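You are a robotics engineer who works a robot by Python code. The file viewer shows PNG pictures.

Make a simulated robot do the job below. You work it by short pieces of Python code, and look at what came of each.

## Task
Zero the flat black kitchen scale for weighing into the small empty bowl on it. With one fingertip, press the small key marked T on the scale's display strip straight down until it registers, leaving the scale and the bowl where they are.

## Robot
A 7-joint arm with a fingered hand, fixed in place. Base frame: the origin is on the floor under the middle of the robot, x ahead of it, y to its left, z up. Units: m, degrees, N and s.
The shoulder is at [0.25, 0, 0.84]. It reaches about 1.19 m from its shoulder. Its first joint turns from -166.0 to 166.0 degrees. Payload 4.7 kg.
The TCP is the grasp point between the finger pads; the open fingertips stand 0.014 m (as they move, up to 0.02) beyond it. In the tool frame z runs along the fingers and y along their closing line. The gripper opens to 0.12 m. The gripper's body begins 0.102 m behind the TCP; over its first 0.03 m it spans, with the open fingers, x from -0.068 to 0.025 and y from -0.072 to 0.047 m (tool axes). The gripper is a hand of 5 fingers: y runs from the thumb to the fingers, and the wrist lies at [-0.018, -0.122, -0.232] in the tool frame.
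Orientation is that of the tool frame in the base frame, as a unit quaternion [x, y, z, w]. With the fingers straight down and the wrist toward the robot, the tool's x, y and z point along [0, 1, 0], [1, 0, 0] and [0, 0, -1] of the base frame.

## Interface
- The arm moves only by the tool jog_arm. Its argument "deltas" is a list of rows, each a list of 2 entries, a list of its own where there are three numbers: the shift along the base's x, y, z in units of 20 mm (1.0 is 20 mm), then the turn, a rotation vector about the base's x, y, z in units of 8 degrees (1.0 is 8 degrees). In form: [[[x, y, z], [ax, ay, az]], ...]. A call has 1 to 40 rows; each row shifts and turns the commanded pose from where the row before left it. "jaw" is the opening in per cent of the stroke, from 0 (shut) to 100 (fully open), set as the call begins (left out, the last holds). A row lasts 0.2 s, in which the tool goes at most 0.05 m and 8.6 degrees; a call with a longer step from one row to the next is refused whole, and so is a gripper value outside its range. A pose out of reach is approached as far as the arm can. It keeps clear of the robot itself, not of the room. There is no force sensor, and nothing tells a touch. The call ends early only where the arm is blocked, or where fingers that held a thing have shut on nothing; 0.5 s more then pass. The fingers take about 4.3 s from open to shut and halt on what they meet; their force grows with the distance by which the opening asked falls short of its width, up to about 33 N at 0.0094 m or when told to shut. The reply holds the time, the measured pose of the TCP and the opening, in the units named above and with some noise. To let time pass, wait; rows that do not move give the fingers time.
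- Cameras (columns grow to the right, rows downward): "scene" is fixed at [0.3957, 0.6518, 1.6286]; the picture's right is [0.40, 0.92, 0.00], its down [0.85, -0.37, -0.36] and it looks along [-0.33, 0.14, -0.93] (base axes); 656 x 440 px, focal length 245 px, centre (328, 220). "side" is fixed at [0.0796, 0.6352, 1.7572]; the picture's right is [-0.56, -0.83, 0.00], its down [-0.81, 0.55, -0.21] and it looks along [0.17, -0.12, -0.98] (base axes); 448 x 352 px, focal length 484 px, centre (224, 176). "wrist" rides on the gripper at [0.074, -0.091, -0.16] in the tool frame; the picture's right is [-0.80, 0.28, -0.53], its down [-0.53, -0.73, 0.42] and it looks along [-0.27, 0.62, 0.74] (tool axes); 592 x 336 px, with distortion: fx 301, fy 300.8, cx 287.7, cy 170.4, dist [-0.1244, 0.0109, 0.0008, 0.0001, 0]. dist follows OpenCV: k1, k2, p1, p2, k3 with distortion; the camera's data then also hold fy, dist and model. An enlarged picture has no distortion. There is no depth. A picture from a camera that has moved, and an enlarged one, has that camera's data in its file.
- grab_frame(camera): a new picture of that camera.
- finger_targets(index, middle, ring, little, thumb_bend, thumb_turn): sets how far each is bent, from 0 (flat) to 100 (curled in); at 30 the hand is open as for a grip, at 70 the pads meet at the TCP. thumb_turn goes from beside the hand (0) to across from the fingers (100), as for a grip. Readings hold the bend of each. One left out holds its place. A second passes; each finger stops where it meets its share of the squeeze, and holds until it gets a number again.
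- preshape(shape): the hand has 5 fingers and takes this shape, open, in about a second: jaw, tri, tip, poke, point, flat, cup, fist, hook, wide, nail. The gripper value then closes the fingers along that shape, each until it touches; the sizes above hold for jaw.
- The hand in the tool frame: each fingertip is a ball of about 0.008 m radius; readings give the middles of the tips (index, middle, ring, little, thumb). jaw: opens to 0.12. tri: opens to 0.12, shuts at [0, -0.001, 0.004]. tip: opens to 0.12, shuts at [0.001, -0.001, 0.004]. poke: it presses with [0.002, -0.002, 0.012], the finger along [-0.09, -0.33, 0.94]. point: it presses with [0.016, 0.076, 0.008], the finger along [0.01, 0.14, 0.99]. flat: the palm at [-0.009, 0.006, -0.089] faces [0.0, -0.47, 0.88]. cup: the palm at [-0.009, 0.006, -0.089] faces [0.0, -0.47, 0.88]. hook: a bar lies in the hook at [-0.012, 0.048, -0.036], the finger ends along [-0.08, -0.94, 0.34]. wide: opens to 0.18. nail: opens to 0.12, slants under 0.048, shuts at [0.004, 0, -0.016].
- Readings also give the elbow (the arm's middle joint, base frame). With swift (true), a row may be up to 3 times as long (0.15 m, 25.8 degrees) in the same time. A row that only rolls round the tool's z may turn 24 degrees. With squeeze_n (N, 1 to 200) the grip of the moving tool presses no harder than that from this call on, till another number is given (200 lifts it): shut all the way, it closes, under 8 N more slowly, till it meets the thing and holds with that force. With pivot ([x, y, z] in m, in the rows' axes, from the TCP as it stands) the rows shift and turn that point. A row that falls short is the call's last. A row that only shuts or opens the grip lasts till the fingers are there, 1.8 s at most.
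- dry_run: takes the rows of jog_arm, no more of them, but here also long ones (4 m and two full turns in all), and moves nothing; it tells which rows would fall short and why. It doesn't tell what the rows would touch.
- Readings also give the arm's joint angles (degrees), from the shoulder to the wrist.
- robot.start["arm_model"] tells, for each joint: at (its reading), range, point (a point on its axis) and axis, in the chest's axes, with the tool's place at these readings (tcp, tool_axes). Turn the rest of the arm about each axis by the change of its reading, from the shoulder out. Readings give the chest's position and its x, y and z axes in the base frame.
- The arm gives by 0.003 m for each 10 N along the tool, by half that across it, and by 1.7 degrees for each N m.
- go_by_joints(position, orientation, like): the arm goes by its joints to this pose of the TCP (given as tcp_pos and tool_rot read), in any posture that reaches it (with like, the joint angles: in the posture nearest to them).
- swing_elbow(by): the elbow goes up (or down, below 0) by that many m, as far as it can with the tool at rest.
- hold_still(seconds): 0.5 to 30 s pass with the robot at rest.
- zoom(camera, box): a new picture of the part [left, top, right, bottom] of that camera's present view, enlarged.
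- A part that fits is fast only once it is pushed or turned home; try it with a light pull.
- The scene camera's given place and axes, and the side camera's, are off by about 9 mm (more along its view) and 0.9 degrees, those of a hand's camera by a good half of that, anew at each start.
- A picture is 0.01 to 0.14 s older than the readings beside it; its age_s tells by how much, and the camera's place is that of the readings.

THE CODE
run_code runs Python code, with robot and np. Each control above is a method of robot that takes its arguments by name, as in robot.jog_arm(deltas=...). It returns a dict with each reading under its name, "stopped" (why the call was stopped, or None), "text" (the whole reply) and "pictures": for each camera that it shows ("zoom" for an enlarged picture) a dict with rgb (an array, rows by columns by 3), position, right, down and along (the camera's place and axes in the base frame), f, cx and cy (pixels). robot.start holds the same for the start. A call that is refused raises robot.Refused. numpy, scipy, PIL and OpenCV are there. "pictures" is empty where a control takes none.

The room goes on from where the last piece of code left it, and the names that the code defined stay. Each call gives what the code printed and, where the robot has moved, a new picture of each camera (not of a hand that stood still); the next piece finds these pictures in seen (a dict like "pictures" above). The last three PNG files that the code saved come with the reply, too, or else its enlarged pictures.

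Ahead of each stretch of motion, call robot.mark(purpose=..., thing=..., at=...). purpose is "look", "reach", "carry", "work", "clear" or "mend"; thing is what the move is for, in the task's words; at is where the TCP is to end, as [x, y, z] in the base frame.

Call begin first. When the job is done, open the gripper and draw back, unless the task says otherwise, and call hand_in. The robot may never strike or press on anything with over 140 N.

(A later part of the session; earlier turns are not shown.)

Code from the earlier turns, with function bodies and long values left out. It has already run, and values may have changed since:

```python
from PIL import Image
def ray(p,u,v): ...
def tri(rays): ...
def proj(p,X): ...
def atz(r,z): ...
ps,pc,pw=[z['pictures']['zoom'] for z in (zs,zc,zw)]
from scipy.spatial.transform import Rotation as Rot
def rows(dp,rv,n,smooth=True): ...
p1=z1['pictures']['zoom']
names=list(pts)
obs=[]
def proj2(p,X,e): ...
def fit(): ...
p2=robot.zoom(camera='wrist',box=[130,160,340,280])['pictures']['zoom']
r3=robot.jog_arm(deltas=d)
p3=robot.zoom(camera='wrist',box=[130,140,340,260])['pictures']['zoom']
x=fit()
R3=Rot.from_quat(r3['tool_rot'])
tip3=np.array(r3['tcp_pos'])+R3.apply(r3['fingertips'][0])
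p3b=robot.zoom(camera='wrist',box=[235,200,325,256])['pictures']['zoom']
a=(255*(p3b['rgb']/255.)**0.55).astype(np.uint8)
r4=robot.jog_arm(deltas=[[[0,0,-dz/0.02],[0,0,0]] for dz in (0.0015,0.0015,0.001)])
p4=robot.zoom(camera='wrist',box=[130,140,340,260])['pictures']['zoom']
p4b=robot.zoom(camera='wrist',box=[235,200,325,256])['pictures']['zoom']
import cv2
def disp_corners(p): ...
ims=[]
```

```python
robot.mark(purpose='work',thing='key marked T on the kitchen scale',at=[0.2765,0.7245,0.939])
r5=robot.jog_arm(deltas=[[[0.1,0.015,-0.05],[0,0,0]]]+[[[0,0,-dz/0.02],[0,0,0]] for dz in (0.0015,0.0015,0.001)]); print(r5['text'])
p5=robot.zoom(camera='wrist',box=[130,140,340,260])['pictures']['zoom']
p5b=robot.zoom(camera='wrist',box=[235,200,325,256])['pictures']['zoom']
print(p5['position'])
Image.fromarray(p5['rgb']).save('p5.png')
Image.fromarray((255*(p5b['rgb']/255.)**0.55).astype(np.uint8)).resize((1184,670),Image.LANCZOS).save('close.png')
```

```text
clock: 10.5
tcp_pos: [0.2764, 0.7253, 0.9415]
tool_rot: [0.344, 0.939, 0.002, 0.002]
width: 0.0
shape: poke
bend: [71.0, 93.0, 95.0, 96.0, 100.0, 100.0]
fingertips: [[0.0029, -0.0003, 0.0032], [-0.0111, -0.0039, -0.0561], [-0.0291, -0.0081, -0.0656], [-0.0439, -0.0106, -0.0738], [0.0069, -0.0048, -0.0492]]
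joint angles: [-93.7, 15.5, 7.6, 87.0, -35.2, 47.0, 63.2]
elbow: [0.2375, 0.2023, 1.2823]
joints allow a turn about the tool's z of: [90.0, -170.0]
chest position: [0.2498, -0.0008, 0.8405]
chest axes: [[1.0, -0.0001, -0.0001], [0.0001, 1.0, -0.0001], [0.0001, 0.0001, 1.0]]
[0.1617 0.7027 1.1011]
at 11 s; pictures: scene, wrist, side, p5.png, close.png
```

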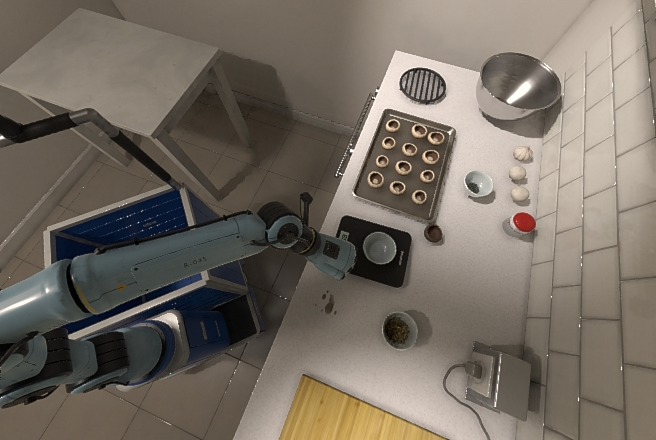

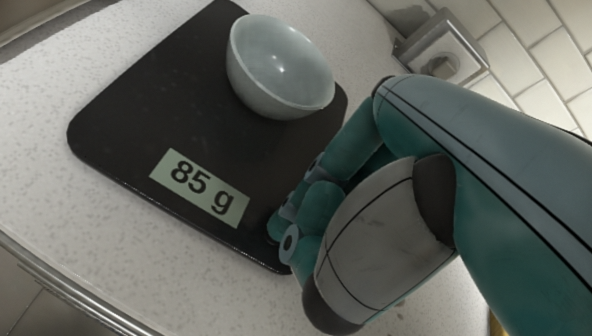

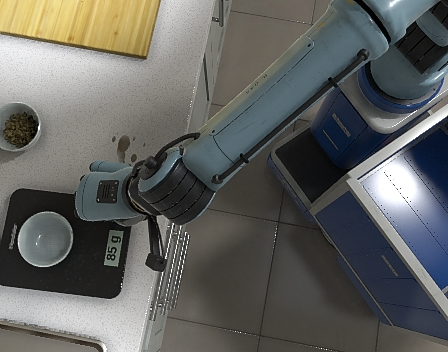

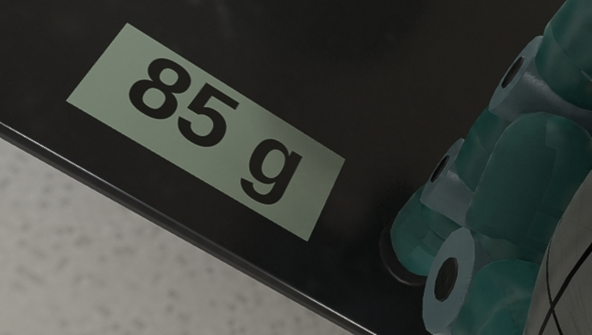

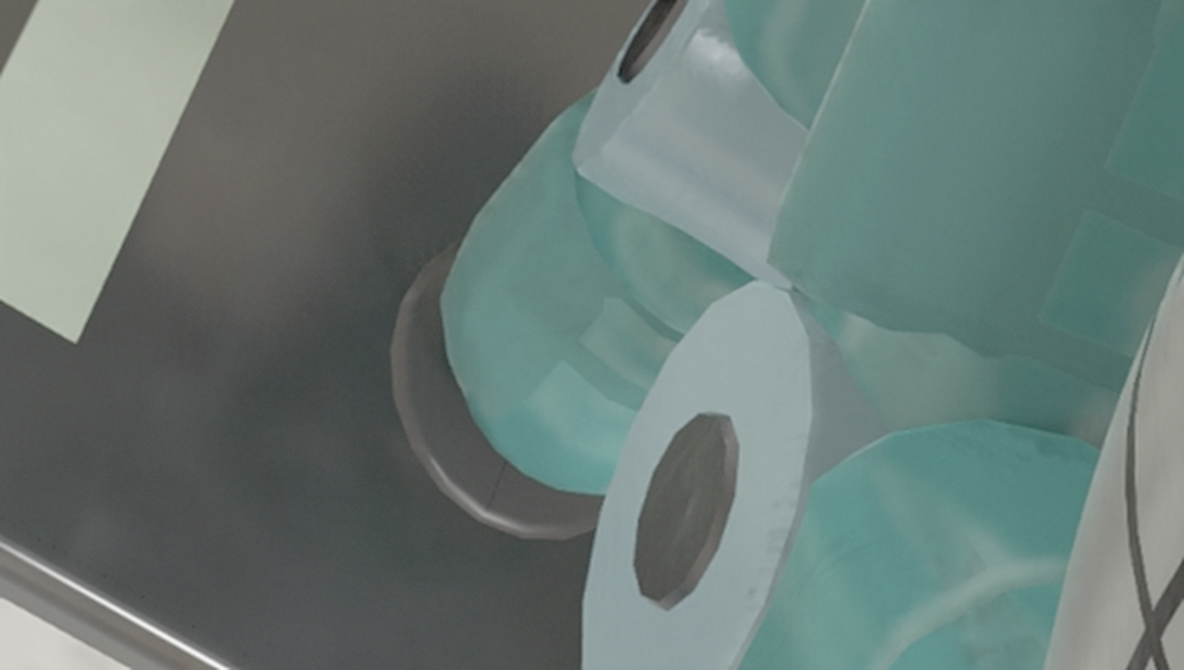

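```python
robot.mark(purpose='work',thing='key marked T on the kitchen scale',at=[0.2765,0.725,0.9405])
r6=robot.jog_arm(deltas=[[[0,0,-0.075],[0,0,0]],[[0,0,0],[0,0,0]]]); print(r6['text'])
p6=robot.zoom(camera='wrist',box=[130,140,340,260])['pictures']['zoom']
p6b=robot.zoom(camera='wrist',box=[235,200,325,256])['pictures']['zoom']
print(p6['position'])
Image.fromarray(p6['rgb']).save('p6.png')
Image.fromarray((255*(p6b['rgb']/255.)**0.55).astype(np.uint8)).resize((1184,670),Image.LANCZOS).save('close.png')
```

```text
clock: 11.5
tcp_pos: [0.2762, 0.7244, 0.9425]
tool_rot: [0.344, 0.939, 0.003, 0.0]
width: 0.0
shape: poke
bend: [71.0, 93.0, 95.0, 96.0, 100.0, 100.0]
fingertips: [[0.0033, 0.0008, 0.0045], [-0.0111, -0.0039, -0.0561], [-0.0291, -0.0081, -0.0656], [-0.0439, -0.0106, -0.0738], [0.0069, -0.0048, -0.0492]]
joint angles: [-93.8, 15.4, 7.7, 87.2, -35.3, 46.8, 63.4]
elbow: [0.2357, 0.201, 1.2842]
joints allow a turn about the tool's z of: [90.0, -170.0]
chest position: [0.2497, -0.0008, 0.8405]
chest axes: [[1.0, 0.0001, 0.0], [-0.0001, 1.0, 0.0], [0.0, 0.0, 1.0]]
[0.1613 0.7032 1.1011]
at 12 s; pictures: scene, wrist, side, p6.png, close.png
```

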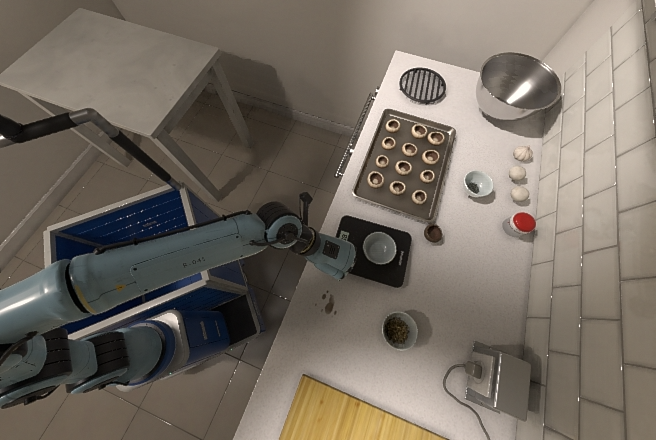

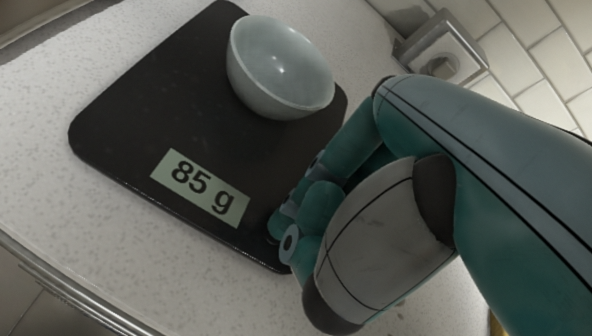

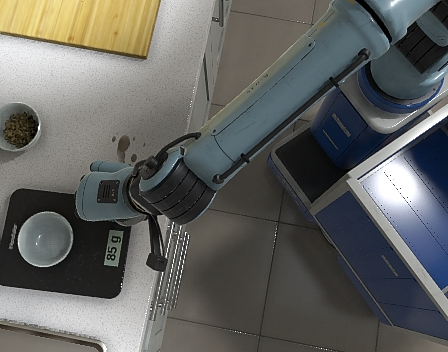

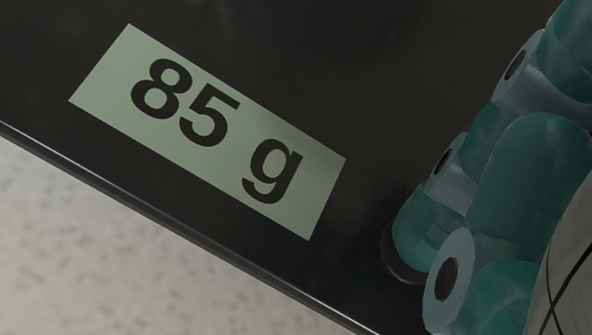

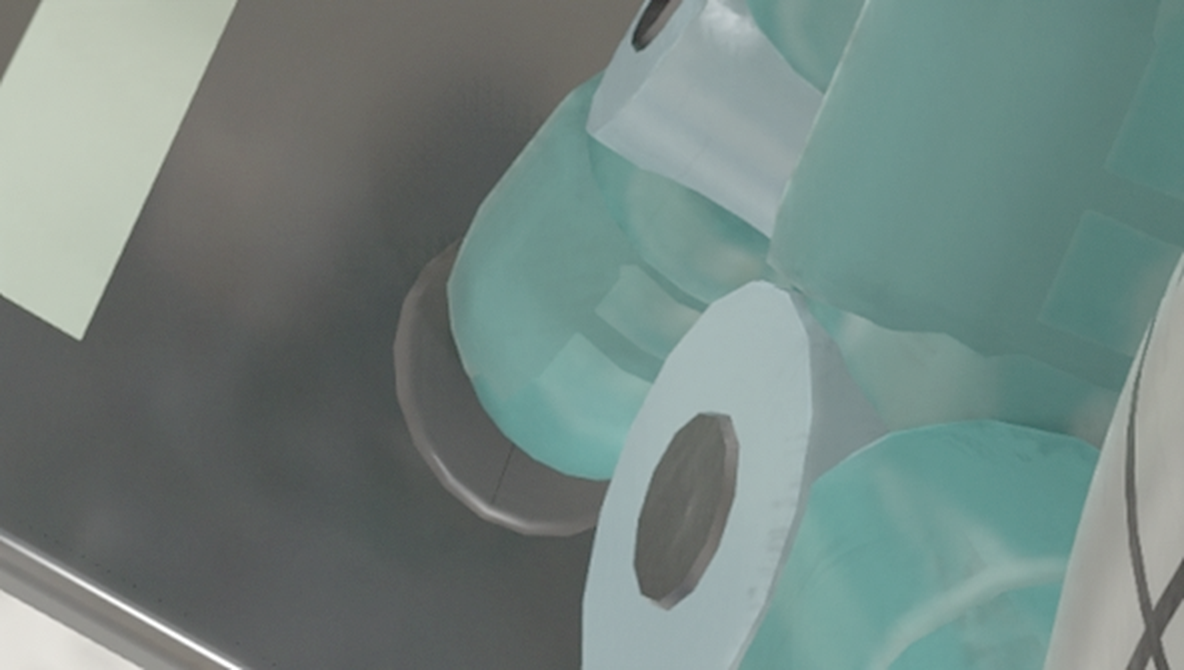

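```python
robot.mark(purpose='clear',thing='key marked T on the kitchen scale',at=[0.276,0.7245,1.0075])
r7=robot.jog_arm(deltas=rows([0,0,0.07],[0,0,0],5)); print(r7['text'])
p7=robot.zoom(camera='wrist',box=[120,170,330,290])['pictures']['zoom']
```

```text
clock: 13.1
tcp_pos: [0.2751, 0.7247, 1.0066]
tool_rot: [0.344, 0.939, 0.002, 0.001]
width: 0.0
shape: poke
bend: [71.0, 93.0, 95.0, 96.0, 100.0, 100.0]
fingertips: [[0.0032, -0.0006, 0.0036], [-0.0111, -0.0039, -0.0561], [-0.0291, -0.0081, -0.0656], [-0.0439, -0.0106, -0.0738], [0.0069, -0.0048, -0.0492]]
joint angles: [-93.8, 15.6, 4.5, 82.2, -31.6, 53.6, 57.6]
elbow: [0.2379, 0.1917, 1.2889]
joints allow a turn about the tool's z of: [80.0, -150.0]
chest position: [0.2498, -0.0007, 0.8405]
chest axes: [[1.0, 0.0, -0.0001], [0.0, 1.0, -0.0002], [0.0001, 0.0002, 1.0]]
at 13 s; pictures: scene, wrist, side, 035_zoom.png
```

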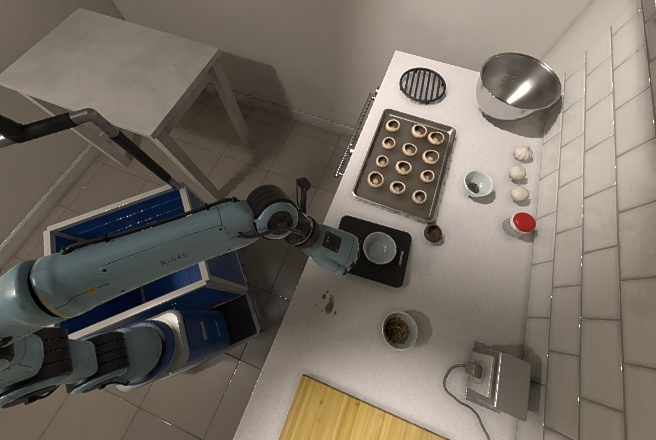

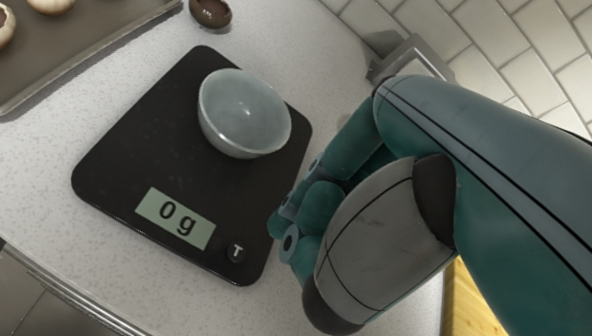

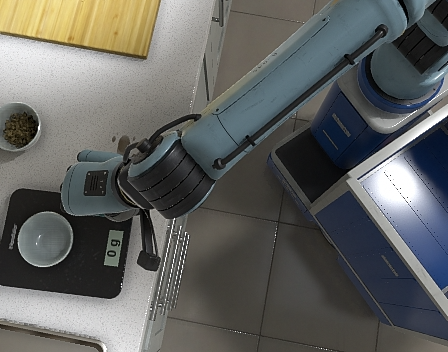

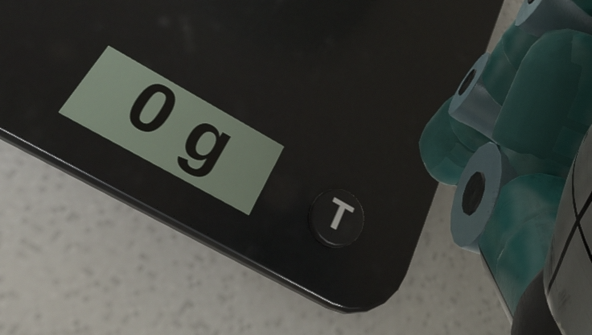

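```python
end=np.array([0.19,0.60,1.12])
robot.mark(purpose='clear',thing='kitchen scale',at=end.tolist())
r8=robot.jog_arm(deltas=rows(end-np.array(r7['tcp_pos']),[0,0,0],9),jaw=100); print(r8['text'])
pe=robot.zoom(camera='side',box=[80,190,160,270])['pictures']['zoom']
pe2=robot.zoom(camera='scene',box=[315,220,375,280])['pictures']['zoom']
```

```text
clock: 15.2
tcp_pos: [0.1907, 0.6015, 1.121]
tool_rot: [0.341, 0.94, 0.001, 0.002]
width: 0.0
shape: poke
bend: [71.0, 93.0, 95.0, 96.0, 100.0, 100.0]
fingertips: [[0.0032, -0.0006, 0.0036], [-0.0111, -0.0039, -0.0561], [-0.0291, -0.0081, -0.0656], [-0.0439, -0.0106, -0.0738], [0.0069, -0.0048, -0.0492]]
joint angles: [-104.1, 3.2, 1.6, 87.0, -31.9, 67.8, 60.9]
elbow: [0.2302, 0.0732, 1.3242]
joints allow a turn about the tool's z of: [70.0, -160.0]
chest position: [0.2498, -0.0007, 0.8405]
chest axes: [[1.0, 0.0, -0.0001], [0.0, 1.0, -0.0001], [0.0001, 0.0001, 1.0]]
at 15 s; pictures: scene, wrist, side, 038_zoom.png, 039_zoom.png
```

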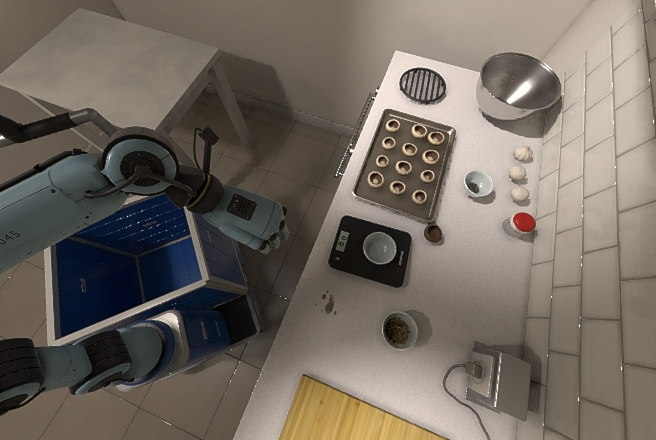

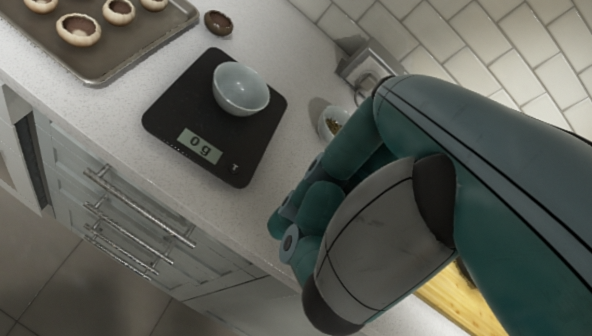

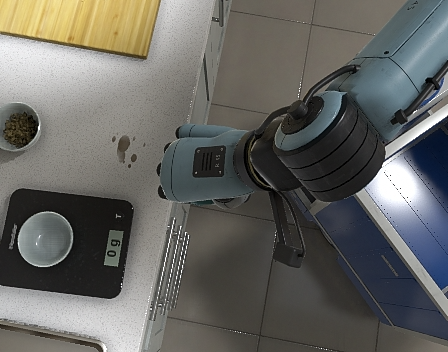

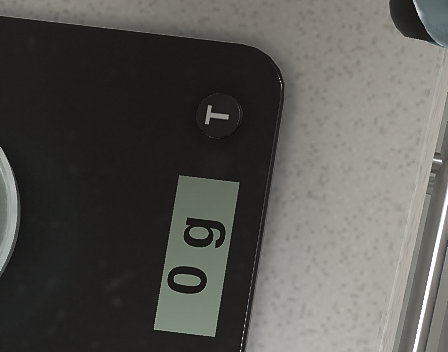

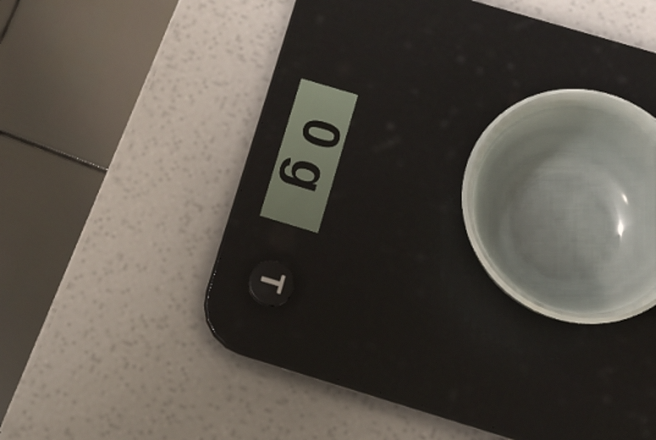

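```python
robot.mark(purpose='clear',thing='kitchen scale',at=end.tolist())
r9=robot.preshape(shape='jaw'); print(r9['text'])
```

```text
clock: 16.1
tcp_pos: [0.1907, 0.6015, 1.1209]
tool_rot: [0.34, 0.94, 0.0, 0.002]
width: 0.1085
shape: jaw
bend: [33.0, 35.0, 35.0, 39.0, 34.0, 99.0]
fingertips: [[0.0055, 0.0611, 0.0059], [-0.0128, 0.0619, 0.0043], [-0.0333, 0.0615, 0.0027], [-0.0514, 0.0568, -0.0178], [-0.0003, -0.0648, 0.0031]]
joint angles: [-104.1, 3.2, 1.5, 87.0, -31.8, 67.8, 60.7]
elbow: [0.2302, 0.0732, 1.3242]
chest position: [0.2498, -0.0007, 0.8405]
chest axes: [[1.0, 0.0, -0.0001], [0.0, 1.0, -0.0001], [0.0001, 0.0001, 1.0]]
at 16 s; pictures: scene, wrist, side
```

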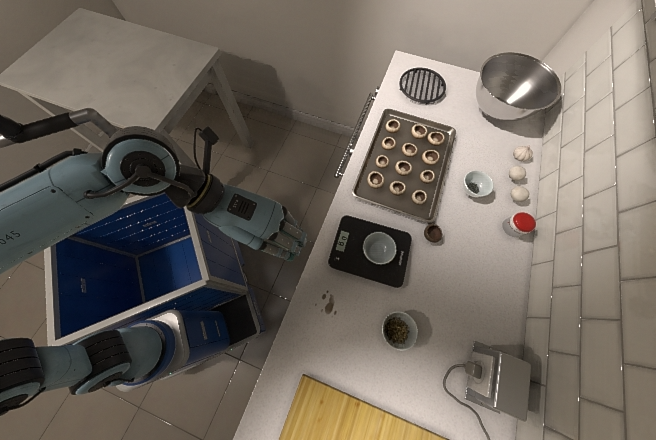

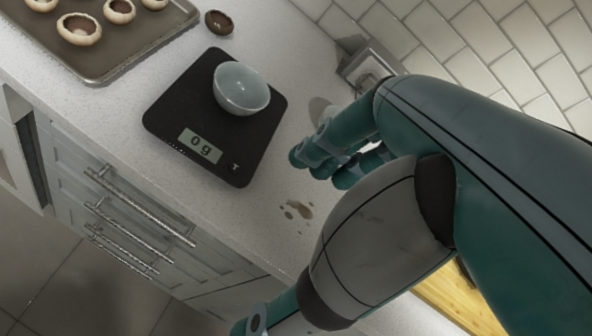

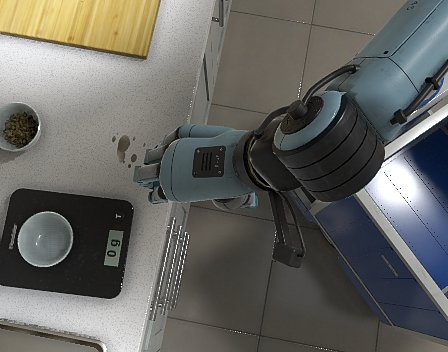

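Request:
hand_in()

```text
Handed in.
```

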